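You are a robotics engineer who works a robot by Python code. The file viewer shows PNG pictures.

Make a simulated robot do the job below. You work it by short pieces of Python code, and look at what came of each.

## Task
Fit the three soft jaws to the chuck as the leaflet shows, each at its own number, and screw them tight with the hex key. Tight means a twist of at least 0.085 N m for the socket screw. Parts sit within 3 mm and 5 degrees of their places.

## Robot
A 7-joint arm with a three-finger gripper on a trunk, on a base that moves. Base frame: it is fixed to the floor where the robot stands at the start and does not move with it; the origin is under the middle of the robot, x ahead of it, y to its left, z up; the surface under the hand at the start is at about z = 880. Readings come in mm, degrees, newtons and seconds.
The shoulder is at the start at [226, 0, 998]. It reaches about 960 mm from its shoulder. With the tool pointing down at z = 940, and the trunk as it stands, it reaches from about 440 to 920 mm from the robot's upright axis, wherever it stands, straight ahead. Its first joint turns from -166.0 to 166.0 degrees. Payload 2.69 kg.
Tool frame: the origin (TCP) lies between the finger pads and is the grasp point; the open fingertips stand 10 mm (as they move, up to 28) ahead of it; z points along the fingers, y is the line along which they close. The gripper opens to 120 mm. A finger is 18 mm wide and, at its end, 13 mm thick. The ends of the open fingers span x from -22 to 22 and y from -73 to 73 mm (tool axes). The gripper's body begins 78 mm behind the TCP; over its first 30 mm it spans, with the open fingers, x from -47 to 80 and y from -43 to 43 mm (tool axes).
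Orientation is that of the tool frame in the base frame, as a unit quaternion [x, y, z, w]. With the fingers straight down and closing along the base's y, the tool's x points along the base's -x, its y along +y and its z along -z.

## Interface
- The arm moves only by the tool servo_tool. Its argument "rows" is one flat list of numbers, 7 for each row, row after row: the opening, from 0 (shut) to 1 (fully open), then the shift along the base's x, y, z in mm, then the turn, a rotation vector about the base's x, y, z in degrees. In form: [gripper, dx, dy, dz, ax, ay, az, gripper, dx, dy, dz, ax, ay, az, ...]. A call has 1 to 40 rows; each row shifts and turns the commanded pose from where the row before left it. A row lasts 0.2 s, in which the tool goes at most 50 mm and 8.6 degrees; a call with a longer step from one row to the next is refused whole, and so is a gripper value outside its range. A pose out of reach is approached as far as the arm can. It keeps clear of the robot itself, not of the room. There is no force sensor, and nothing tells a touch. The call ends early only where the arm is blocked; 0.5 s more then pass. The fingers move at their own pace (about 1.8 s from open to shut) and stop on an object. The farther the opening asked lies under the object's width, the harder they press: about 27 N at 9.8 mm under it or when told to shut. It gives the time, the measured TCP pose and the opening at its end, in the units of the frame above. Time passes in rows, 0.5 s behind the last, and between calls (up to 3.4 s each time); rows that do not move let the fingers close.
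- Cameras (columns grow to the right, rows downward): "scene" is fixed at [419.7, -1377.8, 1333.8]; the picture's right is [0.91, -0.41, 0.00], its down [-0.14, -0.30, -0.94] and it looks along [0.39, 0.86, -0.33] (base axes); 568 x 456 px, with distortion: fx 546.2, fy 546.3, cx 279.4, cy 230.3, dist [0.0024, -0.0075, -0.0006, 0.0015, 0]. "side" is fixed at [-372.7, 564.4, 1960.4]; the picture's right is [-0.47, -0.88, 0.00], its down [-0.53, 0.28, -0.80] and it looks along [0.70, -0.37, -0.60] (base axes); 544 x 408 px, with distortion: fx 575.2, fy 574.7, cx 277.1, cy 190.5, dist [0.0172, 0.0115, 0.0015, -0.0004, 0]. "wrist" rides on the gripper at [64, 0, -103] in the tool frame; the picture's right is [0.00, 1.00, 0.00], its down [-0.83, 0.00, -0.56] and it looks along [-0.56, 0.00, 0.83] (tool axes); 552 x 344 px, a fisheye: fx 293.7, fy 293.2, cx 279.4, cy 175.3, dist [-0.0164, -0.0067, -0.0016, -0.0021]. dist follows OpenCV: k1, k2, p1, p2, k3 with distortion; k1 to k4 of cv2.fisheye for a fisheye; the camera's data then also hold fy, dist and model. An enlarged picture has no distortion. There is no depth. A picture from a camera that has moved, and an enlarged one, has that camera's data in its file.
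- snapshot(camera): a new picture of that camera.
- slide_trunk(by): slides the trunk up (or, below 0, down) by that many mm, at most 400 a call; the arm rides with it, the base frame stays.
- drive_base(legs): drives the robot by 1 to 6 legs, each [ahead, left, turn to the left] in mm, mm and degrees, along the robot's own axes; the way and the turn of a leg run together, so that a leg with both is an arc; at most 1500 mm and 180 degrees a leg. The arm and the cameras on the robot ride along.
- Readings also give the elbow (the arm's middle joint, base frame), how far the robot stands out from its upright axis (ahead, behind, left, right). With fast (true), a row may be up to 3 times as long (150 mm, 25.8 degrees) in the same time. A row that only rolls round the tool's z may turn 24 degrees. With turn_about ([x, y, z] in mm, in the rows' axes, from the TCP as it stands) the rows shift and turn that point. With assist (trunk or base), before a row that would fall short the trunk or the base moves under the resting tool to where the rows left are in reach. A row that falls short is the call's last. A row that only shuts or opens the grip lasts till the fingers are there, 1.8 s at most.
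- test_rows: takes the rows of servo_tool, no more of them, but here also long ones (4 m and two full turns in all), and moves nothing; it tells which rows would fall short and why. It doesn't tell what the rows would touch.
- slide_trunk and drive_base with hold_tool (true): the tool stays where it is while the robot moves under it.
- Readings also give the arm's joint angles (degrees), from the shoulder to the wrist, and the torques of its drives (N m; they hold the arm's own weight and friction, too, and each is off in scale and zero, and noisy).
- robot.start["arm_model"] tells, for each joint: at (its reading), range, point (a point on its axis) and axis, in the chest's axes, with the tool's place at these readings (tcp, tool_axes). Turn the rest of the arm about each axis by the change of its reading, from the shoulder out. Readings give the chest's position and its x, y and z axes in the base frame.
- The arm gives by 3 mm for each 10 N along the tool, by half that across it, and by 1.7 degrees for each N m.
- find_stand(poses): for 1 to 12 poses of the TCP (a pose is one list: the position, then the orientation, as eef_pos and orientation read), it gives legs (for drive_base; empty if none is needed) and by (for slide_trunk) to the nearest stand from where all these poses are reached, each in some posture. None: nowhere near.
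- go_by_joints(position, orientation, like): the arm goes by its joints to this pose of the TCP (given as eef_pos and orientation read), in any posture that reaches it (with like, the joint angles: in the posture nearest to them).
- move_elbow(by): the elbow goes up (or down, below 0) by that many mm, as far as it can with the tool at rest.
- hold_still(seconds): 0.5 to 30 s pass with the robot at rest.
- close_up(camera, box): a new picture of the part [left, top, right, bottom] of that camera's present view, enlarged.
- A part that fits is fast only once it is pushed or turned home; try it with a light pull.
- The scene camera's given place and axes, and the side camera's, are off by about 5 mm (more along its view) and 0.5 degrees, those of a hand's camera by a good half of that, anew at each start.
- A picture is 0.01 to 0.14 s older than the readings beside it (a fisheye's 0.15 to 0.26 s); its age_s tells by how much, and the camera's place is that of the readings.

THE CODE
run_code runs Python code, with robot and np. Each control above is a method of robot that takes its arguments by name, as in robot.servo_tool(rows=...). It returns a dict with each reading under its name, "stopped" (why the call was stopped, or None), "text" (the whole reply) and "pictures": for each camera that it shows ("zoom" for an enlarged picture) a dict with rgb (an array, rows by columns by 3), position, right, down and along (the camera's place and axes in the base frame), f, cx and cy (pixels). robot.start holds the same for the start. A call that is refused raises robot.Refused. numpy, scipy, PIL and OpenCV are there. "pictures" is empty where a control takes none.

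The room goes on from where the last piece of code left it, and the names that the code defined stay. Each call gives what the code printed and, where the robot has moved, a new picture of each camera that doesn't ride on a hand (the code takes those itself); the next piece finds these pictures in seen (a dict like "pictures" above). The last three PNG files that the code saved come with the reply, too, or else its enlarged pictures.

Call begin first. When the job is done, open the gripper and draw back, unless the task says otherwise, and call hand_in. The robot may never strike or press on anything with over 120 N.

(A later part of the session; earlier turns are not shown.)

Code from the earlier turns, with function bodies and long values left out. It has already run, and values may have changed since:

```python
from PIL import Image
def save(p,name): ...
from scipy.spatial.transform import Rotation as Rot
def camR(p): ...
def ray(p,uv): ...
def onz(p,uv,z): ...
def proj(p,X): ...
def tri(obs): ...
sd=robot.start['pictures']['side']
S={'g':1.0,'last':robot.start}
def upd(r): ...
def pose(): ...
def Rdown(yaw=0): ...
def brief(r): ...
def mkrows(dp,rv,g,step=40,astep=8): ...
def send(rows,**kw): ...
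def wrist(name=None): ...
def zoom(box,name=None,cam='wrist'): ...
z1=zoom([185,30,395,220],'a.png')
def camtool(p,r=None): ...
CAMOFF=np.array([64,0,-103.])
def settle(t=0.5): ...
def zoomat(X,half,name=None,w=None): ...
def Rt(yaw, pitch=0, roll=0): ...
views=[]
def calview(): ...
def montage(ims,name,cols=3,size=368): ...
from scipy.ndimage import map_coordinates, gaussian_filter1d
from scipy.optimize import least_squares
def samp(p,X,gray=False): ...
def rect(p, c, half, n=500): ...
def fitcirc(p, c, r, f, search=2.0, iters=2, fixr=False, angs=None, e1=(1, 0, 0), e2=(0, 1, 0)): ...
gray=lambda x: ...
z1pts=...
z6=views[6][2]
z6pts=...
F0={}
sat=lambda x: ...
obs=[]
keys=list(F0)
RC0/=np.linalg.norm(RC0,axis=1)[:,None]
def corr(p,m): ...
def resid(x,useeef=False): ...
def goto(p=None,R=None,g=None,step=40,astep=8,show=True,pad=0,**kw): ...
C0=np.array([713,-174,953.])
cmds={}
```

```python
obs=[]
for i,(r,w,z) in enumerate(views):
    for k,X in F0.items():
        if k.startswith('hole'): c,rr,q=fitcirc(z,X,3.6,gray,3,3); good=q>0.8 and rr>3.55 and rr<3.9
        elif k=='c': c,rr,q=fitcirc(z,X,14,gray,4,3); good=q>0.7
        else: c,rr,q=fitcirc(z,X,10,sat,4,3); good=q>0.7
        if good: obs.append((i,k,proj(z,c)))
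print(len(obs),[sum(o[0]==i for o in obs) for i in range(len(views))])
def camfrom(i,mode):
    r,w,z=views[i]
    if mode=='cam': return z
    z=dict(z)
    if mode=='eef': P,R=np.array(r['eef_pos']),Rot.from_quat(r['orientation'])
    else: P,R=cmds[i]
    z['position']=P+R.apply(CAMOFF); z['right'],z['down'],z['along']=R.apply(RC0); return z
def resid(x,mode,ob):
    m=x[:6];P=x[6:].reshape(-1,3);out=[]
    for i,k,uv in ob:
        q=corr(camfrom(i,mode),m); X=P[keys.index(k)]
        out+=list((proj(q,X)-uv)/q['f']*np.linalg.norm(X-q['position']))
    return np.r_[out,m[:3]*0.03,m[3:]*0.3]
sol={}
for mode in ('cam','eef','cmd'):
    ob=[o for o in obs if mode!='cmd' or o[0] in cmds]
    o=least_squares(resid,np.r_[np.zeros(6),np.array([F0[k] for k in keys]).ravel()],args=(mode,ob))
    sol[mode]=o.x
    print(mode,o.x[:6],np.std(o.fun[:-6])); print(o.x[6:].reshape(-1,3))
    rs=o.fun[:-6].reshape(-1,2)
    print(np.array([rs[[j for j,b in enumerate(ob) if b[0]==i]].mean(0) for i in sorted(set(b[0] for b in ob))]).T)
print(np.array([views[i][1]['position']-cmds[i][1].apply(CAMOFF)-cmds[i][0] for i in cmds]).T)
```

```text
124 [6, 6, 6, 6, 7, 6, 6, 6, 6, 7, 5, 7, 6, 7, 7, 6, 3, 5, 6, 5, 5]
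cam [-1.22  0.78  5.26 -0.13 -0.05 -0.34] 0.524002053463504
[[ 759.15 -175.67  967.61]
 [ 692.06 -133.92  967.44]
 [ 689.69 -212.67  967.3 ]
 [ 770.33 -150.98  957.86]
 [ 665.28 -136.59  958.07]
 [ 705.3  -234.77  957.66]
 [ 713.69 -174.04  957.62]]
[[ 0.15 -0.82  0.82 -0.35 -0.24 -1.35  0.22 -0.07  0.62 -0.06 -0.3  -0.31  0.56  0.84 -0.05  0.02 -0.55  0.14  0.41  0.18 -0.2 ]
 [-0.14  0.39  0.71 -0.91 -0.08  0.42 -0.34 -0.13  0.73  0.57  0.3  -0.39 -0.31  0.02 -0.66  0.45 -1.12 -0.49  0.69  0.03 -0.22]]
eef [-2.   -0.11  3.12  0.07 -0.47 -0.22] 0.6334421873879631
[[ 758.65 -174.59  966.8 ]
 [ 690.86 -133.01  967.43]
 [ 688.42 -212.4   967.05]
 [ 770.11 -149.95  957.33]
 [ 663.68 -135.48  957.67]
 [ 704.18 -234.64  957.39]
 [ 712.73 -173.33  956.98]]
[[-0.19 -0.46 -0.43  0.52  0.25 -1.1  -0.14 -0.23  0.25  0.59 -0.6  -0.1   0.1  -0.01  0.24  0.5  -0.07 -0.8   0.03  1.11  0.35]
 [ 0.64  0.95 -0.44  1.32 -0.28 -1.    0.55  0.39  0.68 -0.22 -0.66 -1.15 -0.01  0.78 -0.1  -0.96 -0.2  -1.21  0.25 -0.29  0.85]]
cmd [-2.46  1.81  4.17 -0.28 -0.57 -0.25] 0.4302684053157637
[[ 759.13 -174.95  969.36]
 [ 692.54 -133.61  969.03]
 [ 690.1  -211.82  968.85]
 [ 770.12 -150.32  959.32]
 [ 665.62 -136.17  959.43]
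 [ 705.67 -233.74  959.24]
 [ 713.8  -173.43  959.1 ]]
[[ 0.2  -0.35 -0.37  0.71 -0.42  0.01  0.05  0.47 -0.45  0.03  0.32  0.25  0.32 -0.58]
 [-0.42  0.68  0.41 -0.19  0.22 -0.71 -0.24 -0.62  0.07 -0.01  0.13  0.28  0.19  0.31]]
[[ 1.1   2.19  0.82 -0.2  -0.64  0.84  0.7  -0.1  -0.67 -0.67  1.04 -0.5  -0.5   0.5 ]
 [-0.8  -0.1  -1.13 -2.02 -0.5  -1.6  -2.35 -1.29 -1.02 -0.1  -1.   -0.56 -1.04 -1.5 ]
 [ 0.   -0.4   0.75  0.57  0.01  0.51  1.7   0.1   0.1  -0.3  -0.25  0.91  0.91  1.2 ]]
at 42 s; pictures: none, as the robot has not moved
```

```python
nv=len(views)
def projf(q,X):
    c=(np.atleast_2d(X)-q['position'])@camR(q).T
    return c[:,:2]/c[:,2:]
OB={i:([keys.index(k) for j,k,uv in obs if j==i],np.array([(uv-[views[i][2]['cx'],views[i][2]['cy']])/views[i][2]['f'] for j,k,uv in obs if j==i])) for i in range(nv)}
def resid2(x,usef):
    m=x[:6];fs=1+x[6]*0.01*usef;P=x[7:28].reshape(-1,3);D=x[28:].reshape(-1,6);out=[]
    for i in range(nv):
        z=views[i][2]; ks,n=OB[i]
        # true tool pose = reading + D
        Rtool=Rot.from_matrix(camR(z).T@RC0); Pt=z['position']-Rtool.apply(CAMOFF)
        Rt2=Rot.from_rotvec(D[i,3:],degrees=True)*Rtool; P2=Pt+D[i,:3]
        q={'position':P2+Rt2.apply(CAMOFF)}; q['right'],q['down'],q['along']=Rt2.apply(RC0)
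        q=corr(q,m)
        out+=list(((projf(q,P[ks])*fs-n)*180/0.05).ravel())
        out+=list(D[i,:3]/0.6)+list(D[i,3:]/0.1)
        out+=list((P2-views[i][0]['eef_pos'])/0.8)
    return np.r_[out,m[:3]/3,m[3:]/0.3,x[6]/0.5]
for usef in (0,1):
    o=least_squares(resid2,np.r_[sol['cam'][:6],0,sol['cam'][6:],np.zeros(6*nv)],args=(usef,),loss='soft_l1',f_scale=2)
    cov=np.linalg.inv(o.jac.T@o.jac)
    print(o.x[:7],np.sqrt(np.diag(cov))[:7],o.cost); P=o.x[7:28].reshape(-1,3); print(P)
    print(np.linalg.norm(P[:6,:2]-P[6,:2],axis=1),np.degrees(np.arctan2(*(P[:6,:2]-P[6,:2]).T[::-1])))
    print(o.x[28:].reshape(-1,6).std(0))
    sol['ba%d'%usef]=o.x
```

```text
[-1.29  0.8   3.4  -0.14 -0.12 -0.18 -0.  ] [0.3  0.42 0.8  0.04 0.09 0.12 0.5 ] 61.28506971761773
[[ 759.17 -175.13  967.21]
 [ 691.53 -133.4   967.22]
 [ 689.25 -212.85  967.19]
 [ 770.45 -150.32  957.54]
 [ 664.31 -136.07  957.57]
 [ 705.05 -235.13  957.52]
 [ 713.32 -173.79  957.21]]
[45.87 45.89 45.88 61.77 61.85 61.89] [  -1.67  118.34 -121.64   22.34  142.41  -97.67]
[0.54 0.5  0.45 0.05 0.03 0.06]
[-1.3   0.82  3.32 -0.15 -0.13 -0.17  0.16] [0.3  0.42 0.8  0.04 0.09 0.12 0.14] 60.669074276890385
[[ 759.12 -175.13  967.23]
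 [ 691.56 -133.45  967.21]
 [ 689.28 -212.82  967.2 ]
 [ 770.37 -150.34  957.54]
 [ 664.36 -136.12  957.57]
 [ 705.07 -235.07  957.54]
 [ 713.32 -173.8   957.24]]
[45.82 45.84 45.83 61.69 61.78 61.82] [  -1.66  118.34 -121.63   22.35  142.41  -97.66]
[0.53 0.5  0.45 0.04 0.03 0.06]
at 42 s; pictures: none, as the robot has not moved
```

```python
x=sol['ba0']; M=x[:6].copy(); FP=dict(zip(keys,x[7:28].reshape(-1,3))); DD=x[28:].reshape(-1,6)
def toolpose(p):   # tool pose from an uncorrected picture
    Rtool=Rot.from_matrix(camR(p).T@RC0); return np.array(p['position'])-Rtool.apply(CAMOFF),Rtool
def withpose(p,P,R):
    q=dict(p); q['position']=P+R.apply(CAMOFF); q['right'],q['down'],q['along']=R.apply(RC0); return corr(q,M)
BV=[]
for i in range(nv):
    P,R=toolpose(views[i][2]); BV.append(withpose(views[i][2],P+DD[i,:3],Rot.from_rotvec(DD[i,3:],degrees=True)*R))
CC=np.array([713.32,-173.79,967.2]); ANG={1:-1.65,2:118.35,3:-121.65}
def er(k): a=np.radians(ANG[k]); return np.array([np.cos(a),np.sin(a),0])
def et(k): a=np.radians(ANG[k]); return np.array([-np.sin(a),np.cos(a),0])
def seat(k,r,t=0,h=0): return CC+er(k)*r+et(k)*t+[0,0,h]
# bright pin tips
for k in (1,2,3):
  for r0 in (24,60):
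    X=seat(k,r0,0,8)
    for it,rad in enumerate((5,3,3)):
        ob=[]
        for q in BV:
            n=81; im=rect(q,X,rad,n).mean(-1); 
            if im.max()<200: continue
            wgt=np.clip(im-170,0,None); yy,xx=np.mgrid[:n,:n]
            d=np.array([(wgt*xx).sum(),(wgt*yy).sum()])/wgt.sum()
            ob.append((q,proj(q,X+[(d[0]/(n-1)*2-1)*rad,-(d[1]/(n-1)*2-1)*rad,0])))
        X,e=tri(ob)
    print(k,(X-CC)@er(k),(X-CC)@et(k),X[2]-CC[2],np.median(e),len(e))
ims=[rect(BV[i],seat(1,50),40) for i in (7,9,20)]
montage(ims,'a.png',3,500)
```

```text
1 24.708819609571623 0.1679784139244597 6.8793871489178855 0.27 21
1 58.67581593557914 0.21278638676775474 6.566045203853605 0.23 21
2 25.061115098557263 0.009582910834841205 6.890721157603934 0.28 21
2 59.009551418371906 -0.01717025579563745 6.799077607290656 0.23 21
3 24.9287051055249 -0.07482546471804634 6.886598990680227 0.26 21
3 59.039179824370756 -0.09917028883717917 6.890461913405147 0.25 21
at 42 s; pictures: a.png
```

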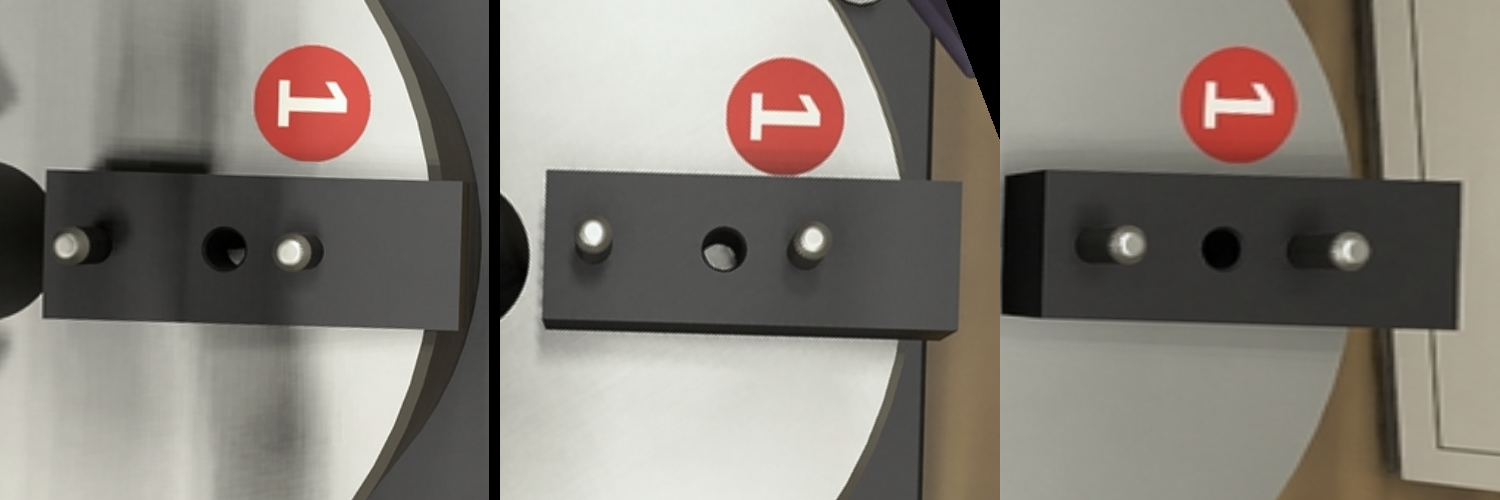

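```python
def sync(R=None):
    r=settle(); w=wrist(); P,Rr=toolpose(w)
    S['cp']=0.6*P+0.4*np.array(r['eef_pos']); S['cR']=Rr
def drive(legs,**kw):
    r=upd(robot.drive_base(legs=legs,**kw)); 
    if r['stopped']: print(r['text'])
    sync(); print('base',S['last']['robot x, y, heading'],'tcp',S['cp'],'chest',S['last']['chest position']); return r
def W(name=None):
    w=wrist(name); return corr(w,M)
def Z(X,half,name=None,w=None,mm=True):
    w=w or W(); u=proj(w,X)
    if mm: half=half/np.linalg.norm(np.array(X)-w['position'])*294
    b=[max(0,u[0]-half),max(0,u[1]-half),min(552,u[0]+half),min(344,u[1]+half)]
    return corr(zoom(b,name),M)
goto([690,-174,1070],Rdown(0)); goto([640,0,1070])
drive([[0,500,0]])
goto([640,520,1000],Rdown(0)); settle()
w=W('a.png'); z=Z([680,524,880],60,'b.png')
```

```text
t 42.9 pos [ 688.5 -174.4 1071.9] eul [-0.    0.11  0.23] gap 120.3 stop None 
   q [-27.4, 116.6, 71.0, 83.9, 63.7, 109.8, 114.3] tau [-0.45, 15.87, -8.74, -4.04, 0.11, -0.1, -0.05]
t 44.3 pos [ 638.3   -1.4 1070.9] eul [ 0.   -0.11 -0.  ] gap 120.3 stop None 
   q [-56.0, 112.1, 59.8, 100.6, 60.4, 112.8, 123.4] tau [-0.38, 14.67, -8.47, -4.74, -0.05, 0.05, -0.1]
base [2.0, 505.1, 0.1] tcp [ 638.93  497.09 1071.06] chest [126.6, 498.2, 997.7]
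t 49.9 pos [639.5 520.9 998.6] eul [-0.11  0.11  0.23] gap 120.3 stop None 
   q [-62.1, 108.3, 66.2, 109.0, 64.1, 105.2, 125.8] tau [0.04, 13.94, -9.41, -4.74, 0.12, -0.07, 0.0]
at 50 s; pictures: scene, side, a.png, b.png
```

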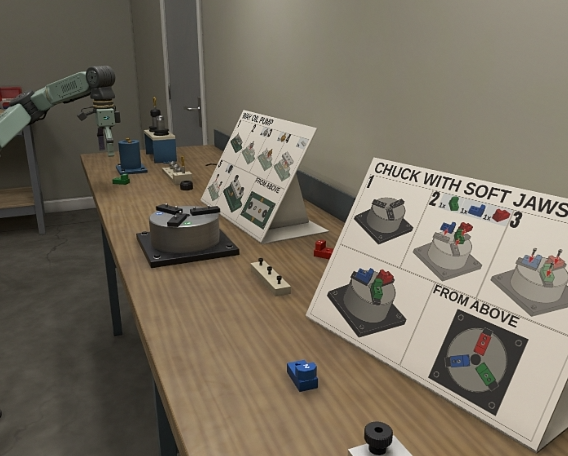

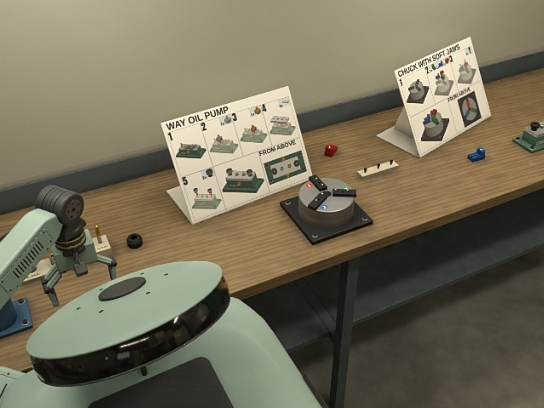

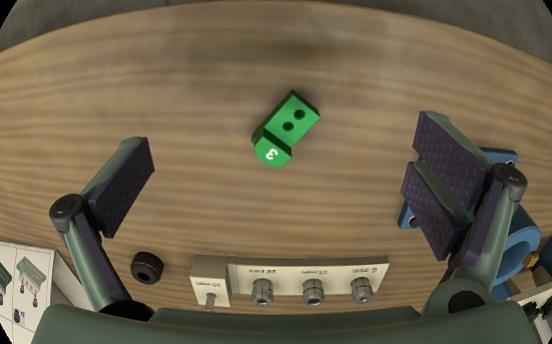

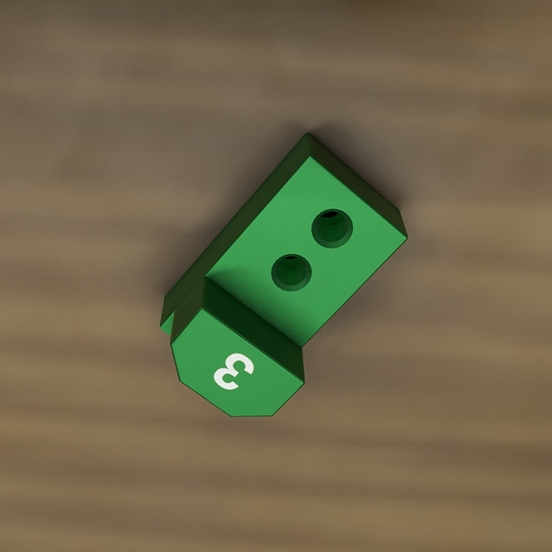

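```python
G0=np.array([678,523,890.])
gv=[]
for yaw,off in [(-35,30),(45,30),(135,30),(90,0)]:
    goto(G0*[1,1,0]+[0,0,965]+Rdown(yaw).apply([off,0,0]),Rdown(yaw),show=False); r=settle(); print(r['joint angles'])
    gv.append(Z(G0,48))
montage([v['rgb'] for v in gv],'a.png',2,552)
```

```text
[-62.4, 103.0, 68.2, 109.2, 69.7, 105.7, 162.9]
[-60.6, 113.3, 74.6, 109.0, 63.0, 96.0, 82.4]
[-55.6, 112.6, 78.0, 100.8, 65.2, 96.5, -3.8]
[-58.7, 106.7, 72.2, 104.8, 68.8, 102.3, 39.3]
at 61 s; pictures: scene, side, a.png
```

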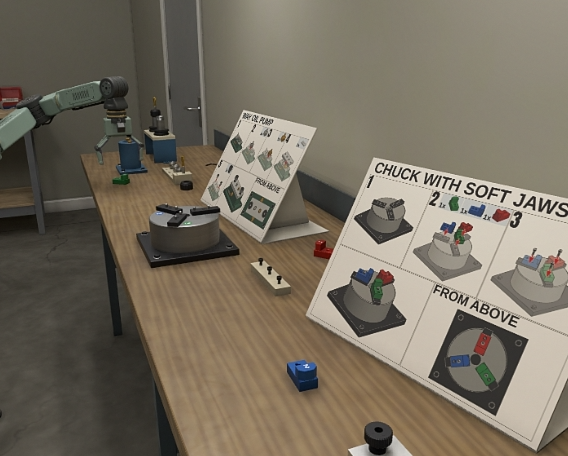

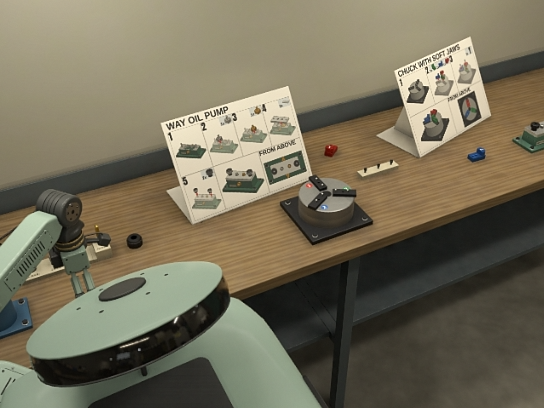

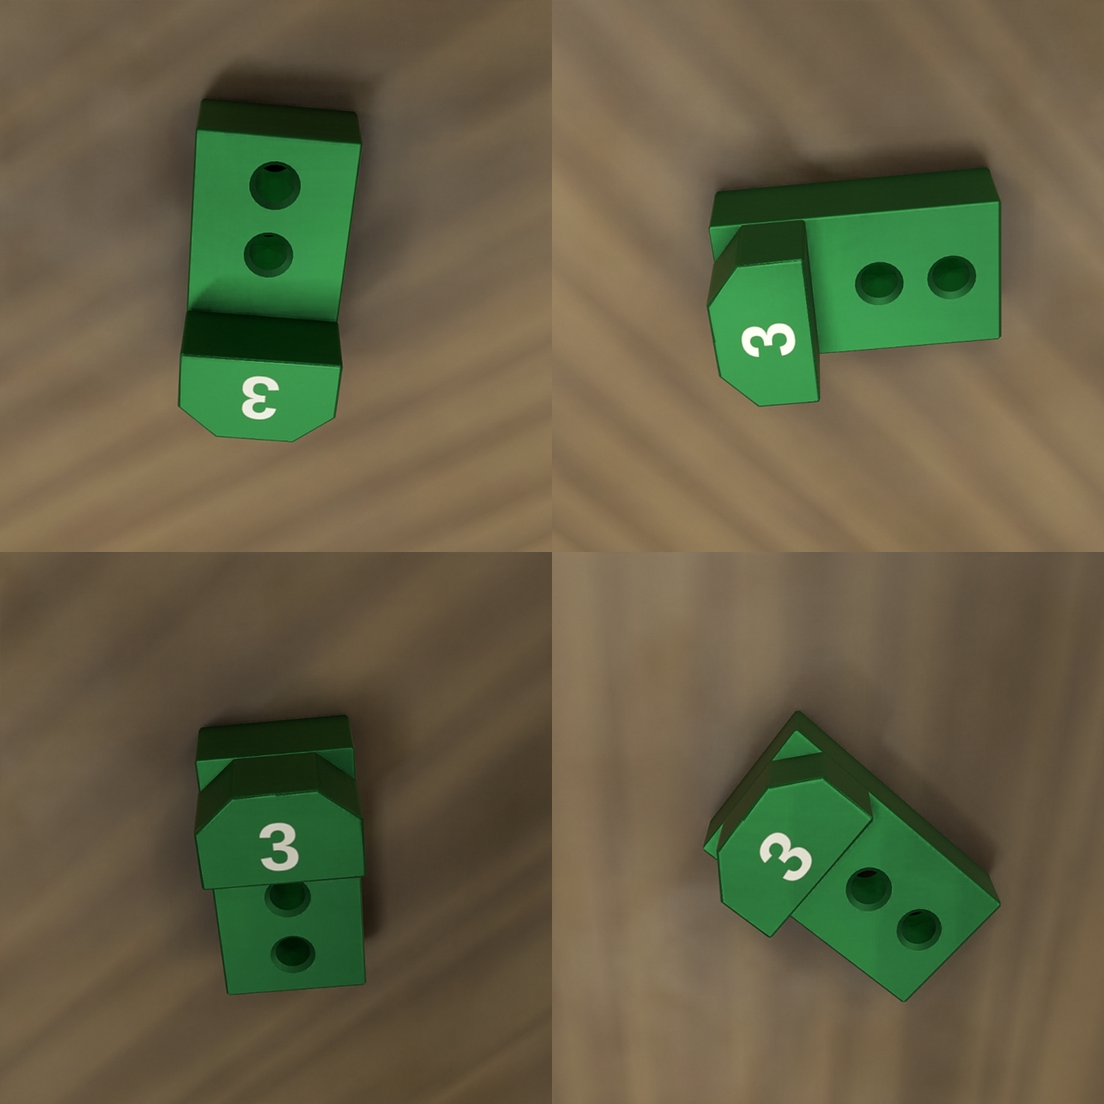

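```python
J={'tTL':{0:(197,130),1:(449,202),2:(365,432),3:(449,352)},'tTR':{0:(361,143),1:(449,338),2:(228,442),3:(353,450)},
'tBL':{0:(202,99),1:(438,167)},'fTL':{1:(158,227),2:(353,196),3:(245,179)},'fBL':{1:(165,192),2:(348,163),3:(246,159)},'fTR':{2:(196,209),3:(151,298)},
'ho':{0:(275,185),1:(399,277),2:(293,402),3:(367,377)},'hi':{0:(268,255),1:(327,283),3:(317,337)},
'nL':{0:(181,355),1:(254,258),2:(364,325),3:(321,267)},'nR':{0:(342,365),1:(268,401),2:(203,337),3:(218,385)},
'tipL':{0:(217,436),1:(156,305),2:(319,238),3:(218,226)},'tipR':{0:(293,442),1:(168,377),2:(241,245),3:(166,287)}}
JP={}
for k,d in J.items():
    JP[k],e=tri([(gv[i],uv) for i,uv in d.items()]); print(k,JP[k],e)
ex=(JP['tTL']+JP['tTR']-JP['fTL']-JP['fTR']); ex[2]=0; ex/=np.linalg.norm(ex); ey=np.cross([0,0,1],ex)
print(np.degrees(np.arctan2(ex[1],ex[0])))
for k in JP: d=JP[k]-JP['hi']; print(k,np.array([d@ex+46,d@ey,d[2]]))
```

```text
tTL [644.31 531.01 895.37] [0.5, 0.7, 0.49, 0.35]
tTR [661.75 552.01 895.08] [0.46, 0.68, 0.42, 0.39]
tBL [643.67 530.72 880.42] [0.44, 0.44]
fTL [682.65 499.36 894.16] [0.61, 0.38, 0.43]
fBL [682.58 499.29 878.86] [0.53, 0.31, 0.51]
fTR [700.55 519.92 896.11] [0.09, 0.09]
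ho [659.68 535.97 895.3 ] [0.36, 0.65, 0.45, 0.42]
hi [669.49 527.44 895.59] [0.29, 0.65, 0.62]
nL [670.03 509.39 911.26] [0.73, 1.13, 0.72, 0.48]
nR [687.74 530.41 910.98] [0.39, 0.7, 0.38, 0.38]
tipL [687.1  503.67 910.98] [0.55, 0.67, 0.75, 0.7]
tipR [695.74 513.77 911.37] [0.68, 0.63, 0.51, 1.04]
140.43276362698222
tTL [67.69 13.29 -0.22]
tTR [ 67.63 -14.01  -0.51]
tBL [ 68.    13.92 -15.17]
fTL [17.98 13.27 -1.42]
fBL [ 17.98  13.37 -16.73]
fTR [ 17.27 -13.99   0.52]
ho [59.01 -0.33 -0.29]
hi [46.  0.  0.]
nL [34.09 13.57 15.67]
nR [ 33.83 -13.91  15.39]
tipL [17.29  7.11 15.39]
tipR [17.06 -6.18 15.78]
at 61 s; pictures: none, as the robot has not moved
```

```python
def grip(g,n=1):
    S['g']=g; r=send([[g,0,0,0,0,0,0]]*n); r=settle(); return r
goto([660,500,990],Rdown(0),show=False)
fv={}
for g in (0.5,28/120,10/120,0):
    r=grip(g); print(g,r['finger_gap']); 
    w=wrist(); z=zoom([180,70,380,270]) if g>0.3 else zoom([210,80,350,220]); fv[g]=(r['finger_gap'],w,z)
    if abs(g-28/120)<1e-6: zs=zoom([70,130,130,180],'b.png',cam='scene')
montage([v[2]['rgb'] for v in fv.values()],'a.png',2,552); save(w,'c.png')
```

```text
0.5 60.1
0.23333333333333334 27.9
0.08333333333333333 10.1
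0 0.0
at 69 s; pictures: scene, side, b.png, a.png, c.png
```

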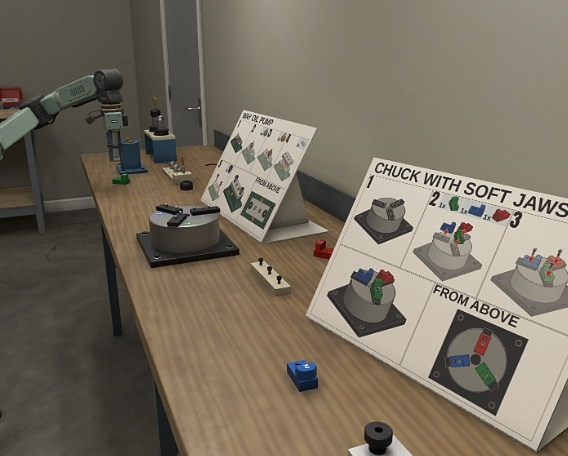

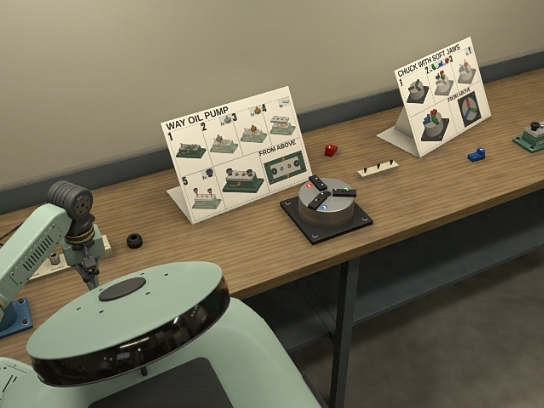

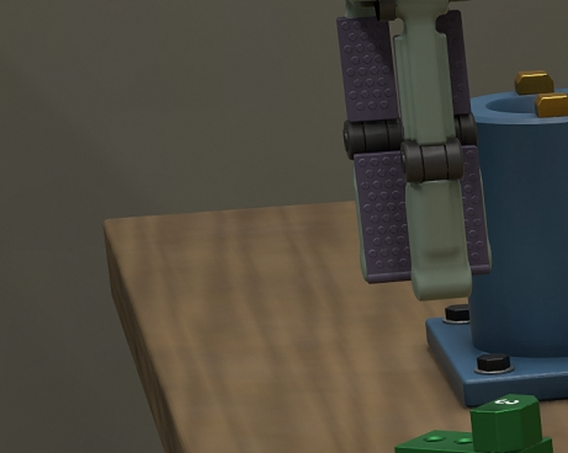

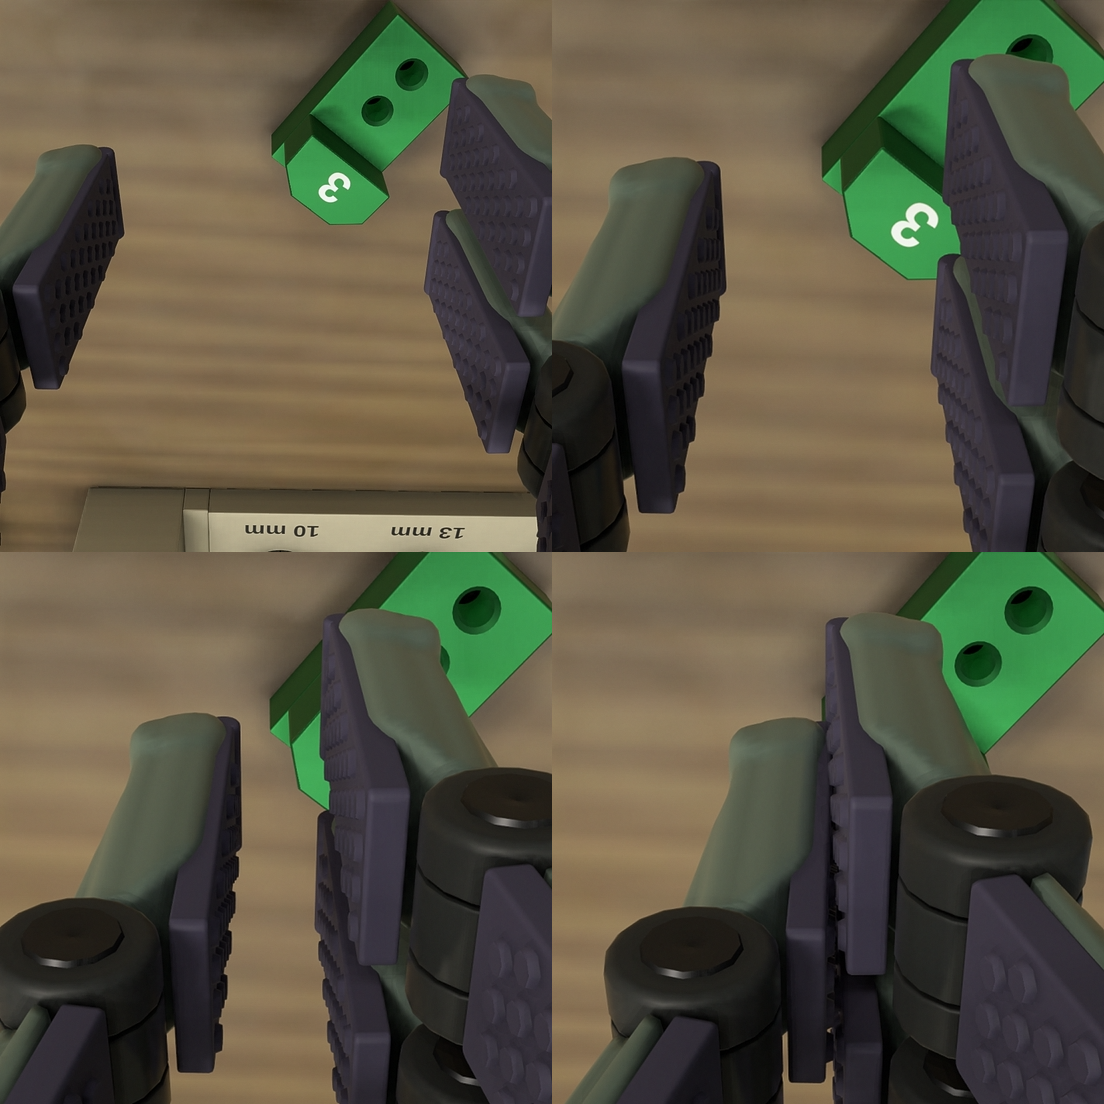

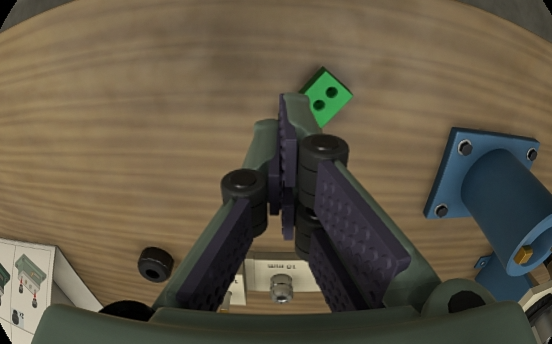

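```python
def intool(p):  # uncorrected or corrected picture -> camera expressed in tool frame
    return withpose(p,np.zeros(3),Rot.identity())
def onx(q,uv,x):
    v=ray(q,uv)[0]; o=q['position']; return o+v*(x-o[0])/v[0]
for g,pts in [(0.5,[((116,149),9),((124,236),-9),((452,80),22),((440,174),4),((433,213),-4),((424,291),-22)]),
              (28/120,[((168,162),9),((174,292),-9),((399,62),22),((392,203),4),((385,258),-4),((379,372),-22)]),
              (10/120,[((240,166),9),((241,294),-9),((325,65),22),((321,205),4),((318,263),-4),((315,377),-22)]),(0,[((275,68),22)])]:
    q=intool(fv[g][2]); print(g*120)
    for uv,xx in pts: print('  ',onx(q,uv,xx))
print(intool(fv[0][2])['position'])
```

```text
60.0
   [  9.   -29.41  24.86]
   [ -9.   -30.02  24.94]
   [22.   29.17 23.03]
   [ 4.   29.67 24.7 ]
   [-4.   29.31 24.59]
   [-22.    29.65  24.89]
28.0
   [  9.   -13.94  26.64]
   [ -9.   -14.08  26.01]
   [22.   13.65 24.71]
   [ 4.   13.96 25.35]
   [-4.   13.58 25.91]
   [-22.    13.78  26.35]
10.0
   [ 9.   -5.   25.32]
   [-9.   -5.2  25.41]
   [22.    5.04 23.67]
   [ 4.    5.04 24.82]
   [-4.    4.83 24.57]
   [-22.     4.82  25.14]
0
   [22.   -0.71 22.63]
[  61.45   -1.29 -100.62]
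at 69 s; pictures: none, as the robot has not moved
```

```python
from PIL import ImageDraw
TZ=879.5
def circ(c,r,n=40,e1=(1,0,0),e2=(0,1,0)):
    a=np.linspace(0,2*np.pi,n+1); return np.array(c)+r*(np.cos(a)[:,None]*np.array(e1)+np.sin(a)[:,None]*np.array(e2))
def jawlines():
    h=13.8; L=[]
    L.append([[34,h,16],[67.7,h,16],[67.7,-h,16],[34,-h,16],[34,h,16]])
    L.append([[67.7,h,16],[67.7,h,0],[67.7,-h,0],[67.7,-h,16]])
    L.append([[34,h,16],[34,h,31.7],[24,h,31.7],[17.3,6.7,31.7],[17.3,-6.7,31.7],[24,-h,31.7],[34,-h,31.7],[34,h,31.7]])
    L.append([[34,-h,16],[34,-h,31.7]])
    L.append(circ([46,0,16],4.2)); L.append(circ([59,0,16],4.2))
    return [np.array(l,float) for l in L]
def seatlines():
    L=[[[17,12,0],[84,12,0],[84,-12,0],[17,-12,0],[17,12,0]],circ([45.9,0,0],3.7),circ([25,0,6.9],1.8),circ([59,0,6.9],1.8)]
    return [np.array(l,float) for l in L]
def Rz(a): return Rot.from_euler('z',a,degrees=True)
def place(L,o,R): return [R.apply(l)+o for l in L]
def overlay(p,groups,name=None,sc=2):
    im=Image.fromarray(p['rgb']).resize((p['rgb'].shape[1]*sc,p['rgb'].shape[0]*sc),Image.BICUBIC); d=ImageDraw.Draw(im)
    for L,col in groups:
        for l in L:
            u=(proj(p,l).reshape(-1,2)+0.5)*sc-0.5
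            if len(u)==1: d.ellipse([u[0,0]-2,u[0,1]-2,u[0,0]+2,u[0,1]+2],outline=col)
            else: d.line([tuple(a) for a in u],fill=col,width=1)
    if name: im.save(name)
    return np.array(im)
mx=lambda x:x.max(-1)
def jawfit(p,o,ang,search=3):
    R=Rz(ang); cs=[]
    for rr in (46,59):
        c,r_,q=fitcirc(p,o+R.apply([rr,0,16]),4.2,mx,search,3); cs.append(c); print('  hole',c,round(r_,2),round(q,2))
    d=cs[1]-cs[0]; print('  spacing',np.linalg.norm(d),'ang',np.degrees(np.arctan2(d[1],d[0])))
    return cs
ang=140.4; o=np.array([669.5,527.4,TZ])-Rz(ang).apply([46,0,0])
grip(50/120)
gp=o+Rz(ang).apply([42,0,0])
goto([gp[0],gp[1],950],Rdown(ang-180)); r=settle(); brief(r)
z=Z(gp+[0,0,16],45); cs=jawfit(z,o,ang)
overlay(z,[(place(jawlines(),o,Rz(ang)),'yellow')],'a.png');
```

```text
t 72.3 pos [671.7 526.  948.3] eul [-40.13   0.11   0.04] gap 49.7 stop None 
   q [-59.5, 103.9, 71.9, 107.3, 70.9, 102.5, 167.9] tau [0.3, 15.6, -10.11, -3.53, 0.09, -0.01, -0.08]
t 72.8 pos [671.6 525.6 948.6] eul [-39.88   0.11   0.04] gap 49.7 stop None 
   q [-59.5, 103.9, 71.9, 107.3, 70.9, 102.6, 167.7] tau [-0.19, 15.62, -9.97, -3.73, 0.08, -0.09, -0.09]
  hole [669.93 527.09 895.5 ] 4.33 1.0
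  hole [660.02 535.35 895.5 ] 4.33 1.0
  spacing 12.89637052283379 ang 140.16369239351468
at 73 s; pictures: scene, side, a.png
```

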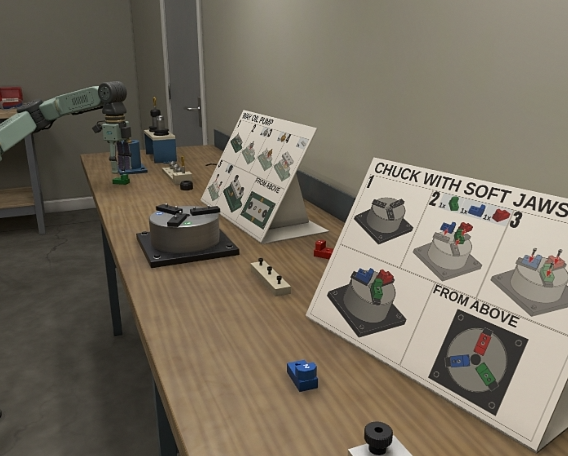

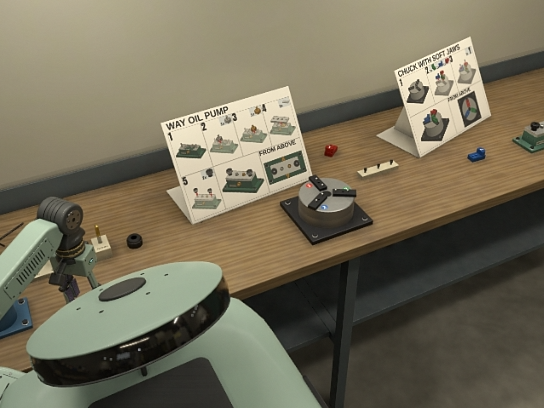

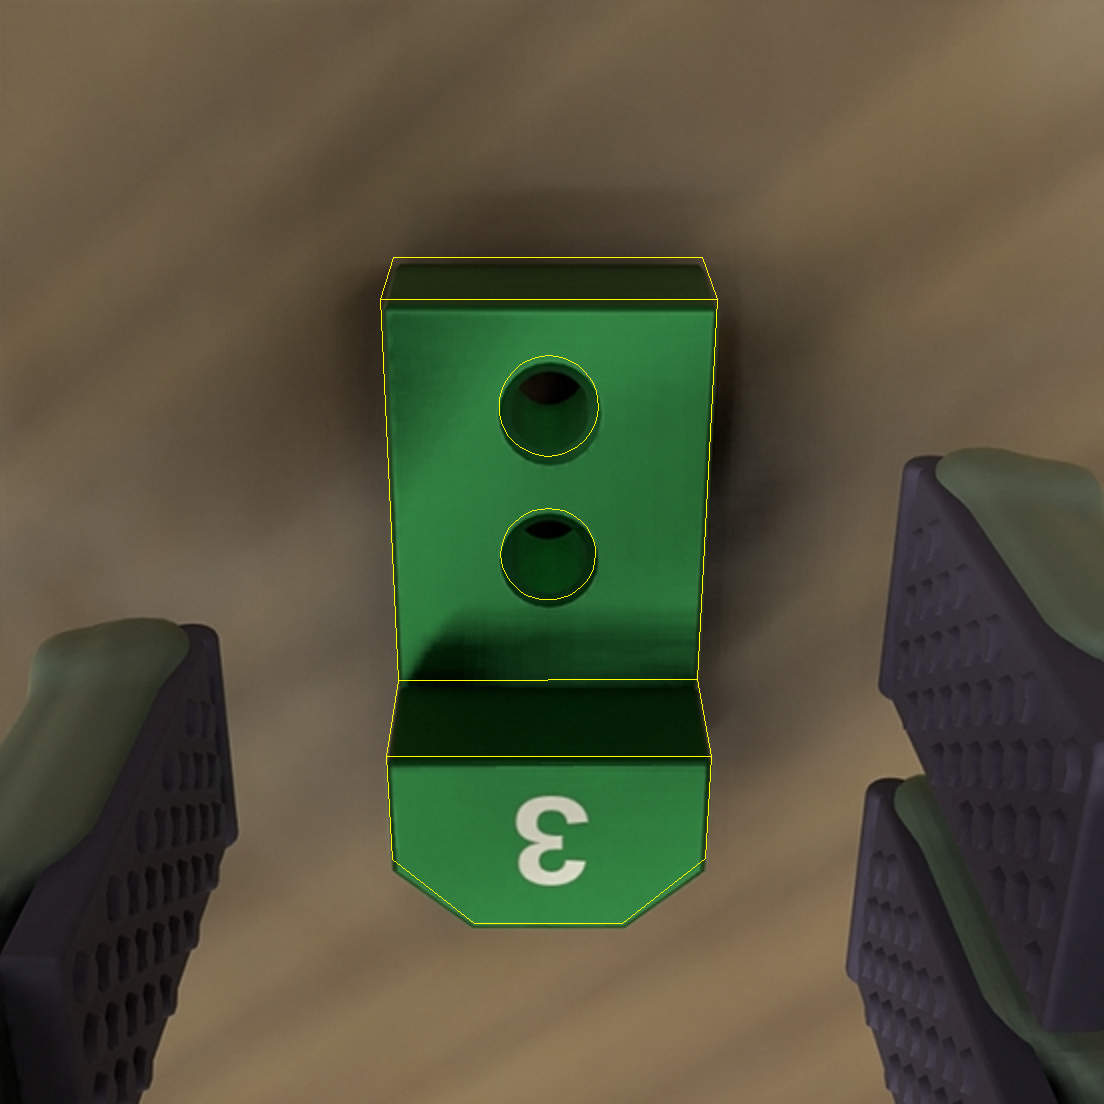

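```python
goto([gp[0],gp[1],910],step=15,show=False); r=settle(); brief(r)
zb=Z(gp+[0,0,16],40); cb=jawfit(zb,o,ang)
r=grip(0); brief(r)
za=Z(gp+[0,0,16],40); ca=jawfit(za,o,ang)
goto([gp[0],gp[1],960],step=15,show=False); r=settle(); brief(r)
def ZT(Xt,half,name=None):
    # zoom on a point given in the tool frame; returns (tool-frame camera, world camera, raw)
    w=intool(S['w0']); u=proj(w,Xt); h=half/np.linalg.norm(np.array(Xt)-w['position'])*294
    z=zoom([max(0,u[0]-h),max(0,u[1]-h),min(552,u[0]+h),min(344,u[1]+h)],name)
    return intool(z),corr(z,M),z
S['w0']=wrist()
zt,zw,zr=ZT([0,0,14],40)
montage([zb['rgb'],za['rgb'],zt['rgb']],'a.png',3,500)
```

```text
t 74.2 pos [671.8 525.5 909.3] eul [-39.77   0.22   0.08] gap 49.7 stop None 
   q [-60.1, 100.9, 75.3, 110.2, 74.5, 99.7, 166.9] tau [-0.35, 15.57, -10.32, -3.39, 0.02, -0.12, 0.0]
  hole [670.  527.  895.5] 4.36 1.0
  hole [660.03 535.35 895.5 ] 4.37 0.96
  spacing 13.004619113756023 ang 140.0618355354173
t 75.7 pos [671.9 525.6 909.3] eul [-39.77   0.22   0.08] gap 28.0 stop None 
   q [-60.1, 100.9, 75.3, 110.2, 74.5, 99.7, 166.9] tau [-0.18, 15.22, -10.07, -3.08, -0.04, -0.09, -0.03]
  hole [670.08 527.3  895.5 ] 4.36 1.0
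  hole [660.13 535.63 895.5 ] 4.36 0.93
  spacing 12.975831320989151 ang 140.05122169055946
t 77.5 pos [671.5 525.3 961. ] eul [-39.88   0.07   0.15] gap 28.0 stop None 
   q [-59.2, 104.5, 70.8, 106.3, 70.1, 103.7, 167.7] tau [-0.36, 15.49, -10.3, -3.61, 0.07, -0.13, -0.03]
at 77 s; pictures: scene, side, a.png
```

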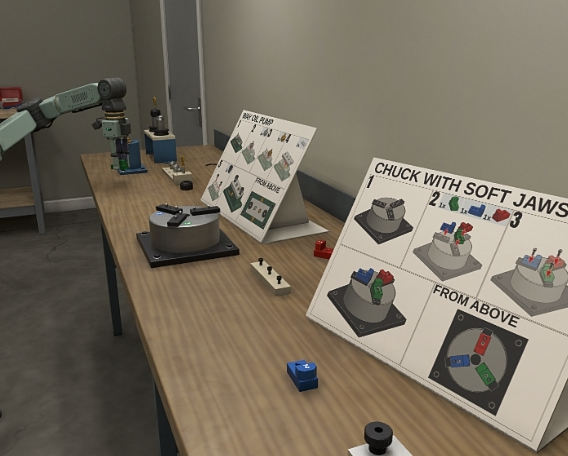

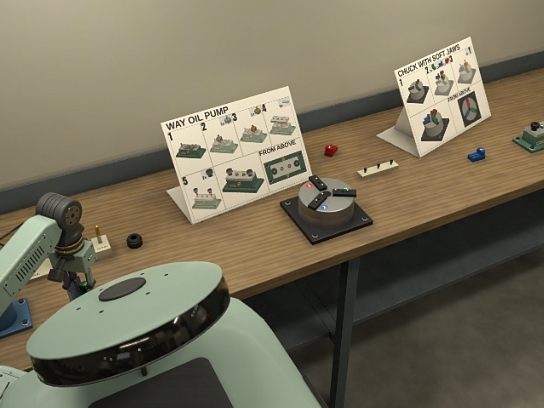

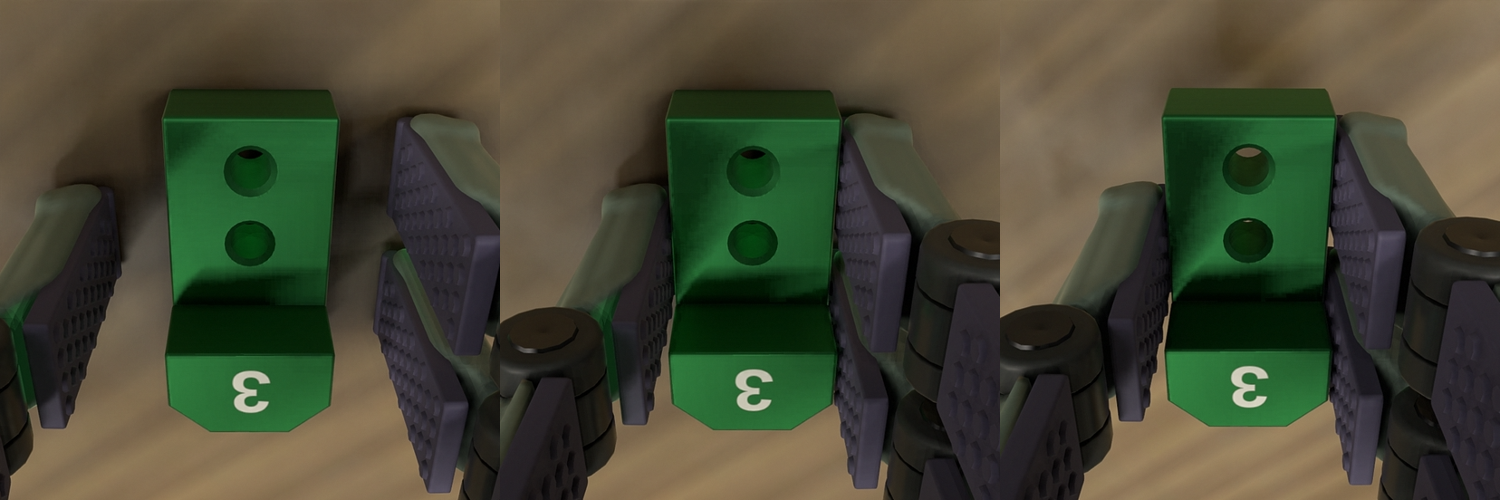

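```python
RJT=Rot.from_euler('x',180,degrees=True)   # jaw axes in tool frame
def jaw_in_tool(zt,ztop=14.2,x46=4):
    cs=[]
    for dx in (0,13):
        c,r_,q=fitcirc(zt,[x46+dx,0,ztop],4.36,mx,2.5,3); cs.append(c); print('  hole',c,round(r_,3),round(q,2))
    d=cs[1]-cs[0]; print('  spacing',np.linalg.norm(d),'ang',np.degrees(np.arctan2(d[1],d[0])))
    return cs
cs=jaw_in_tool(zt)
goto([640,500,1060],Rdown(0),show=False)
drive([[0,-650,0]])
k=3
def jaw_target(k,cs,h):
    # tool pose that puts the held jaw h mm above its seat
    d=cs[1]-cs[0]; a=np.degrees(np.arctan2(d[1],d[0]))
    R=Rdown(ANG[k]-180)
    mid=(cs[0]+cs[1])/2
    return seat(k,52.45,0,16+h)-R.apply(mid),R
p,R=jaw_target(3,cs,45); print(p)
goto([p[0],p[1],1060],R,show=False); goto(p,R,show=False); r=settle(); brief(r)
w=W('b.png'); z=Z(seat(3,40),75)
allseats=sum([place(seatlines(),CC,Rz(ANG[j])) for j in (1,2,3)],[])+[circ(FP[c],10) for c in ('red','green','blue')]
overlay(z,[(allseats,'yellow')],'a.png');
```

```text
hole [ 3.82 -0.24 14.2 ] 4.33 1.0
  hole [16.73 -0.15 14.2 ] 4.34 1.0
  spacing 12.914684120184287 ang 0.4145632377450369
base [4.2, -156.3, -0.1] tcp [ 637.57 -156.04 1059.5 ] chest [126.3, -157.4, 998.5]
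[ 691.02 -209.59 1042.4 ]
t 88.3 pos [ 689.5 -211.1 1042.8] eul [57.9   0.2  -0.11] gap 0.0 stop None 
   q [-47.3, 117.0, 71.9, 93.3, 60.8, 104.5, 67.9] tau [-0.16, 15.2, -9.5, -5.05, 0.04, -0.06, -0.01]
at 88 s; pictures: scene, side, b.png, a.png
```

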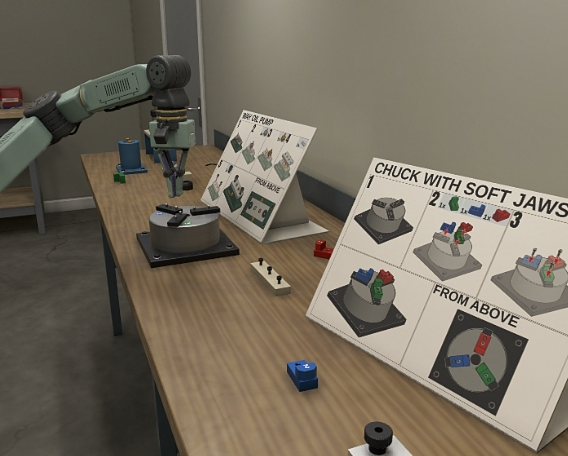

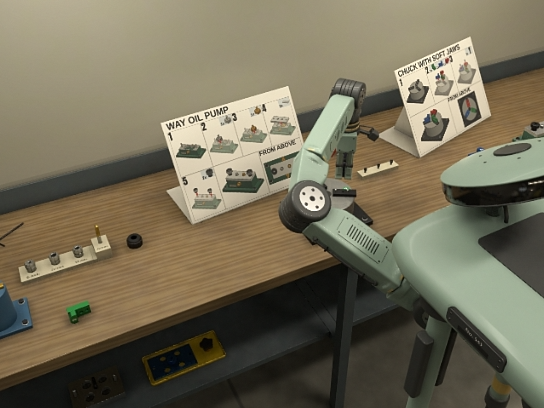

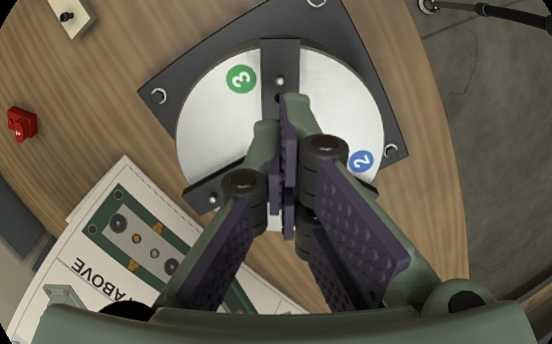

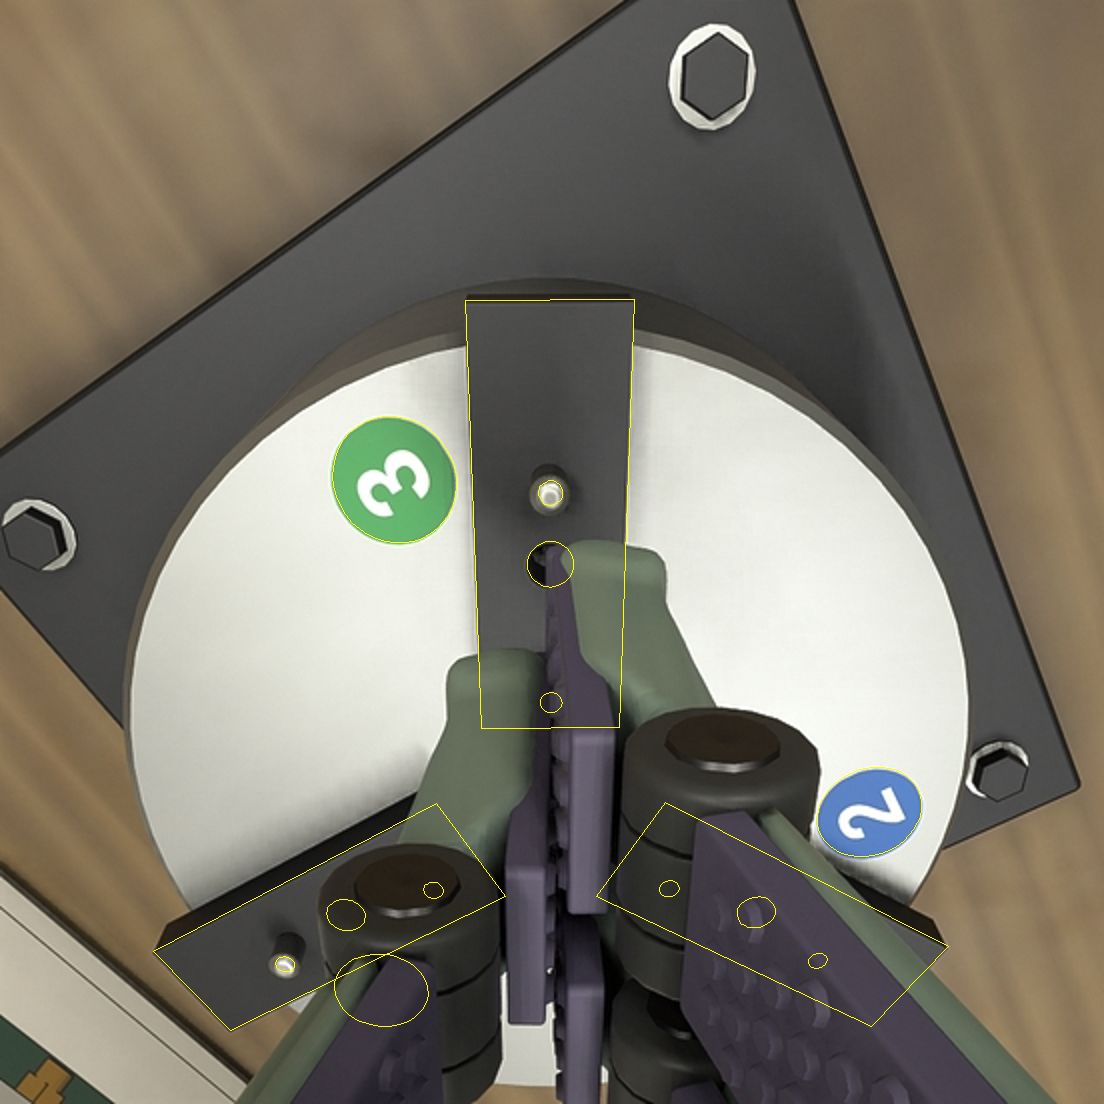

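```python
zoom([50,285,115,335],'c.png',cam='side')
goto([690,-190,1070],show=False); goto([640,-150,1070],Rdown(0),g=1,show=False)
drive([[0,680,0]])
goto([630,540,990],Rdown(0)); settle()
w=W('a.png'); G=onz(sd,(78,313),890); print(G); z=Z(G,60,'b.png')
```

```text
base [-1.9, 522.5, 0.3] tcp [ 640.76  530.79 1070.51] chest [125.0, 523.0, 997.6]
t 98.2 pos [628.6 540.4 990. ] eul [-0.34  0.   -0.  ] gap 119.8 stop None 
   q [-61.9, 106.0, 65.0, 111.6, 65.0, 105.9, 123.6] tau [0.18, 14.15, -9.29, -4.76, 0.04, 0.05, 0.01]
[668.07 550.83 890.  ]
at 99 s; pictures: scene, side, c.png, a.png, b.png
```

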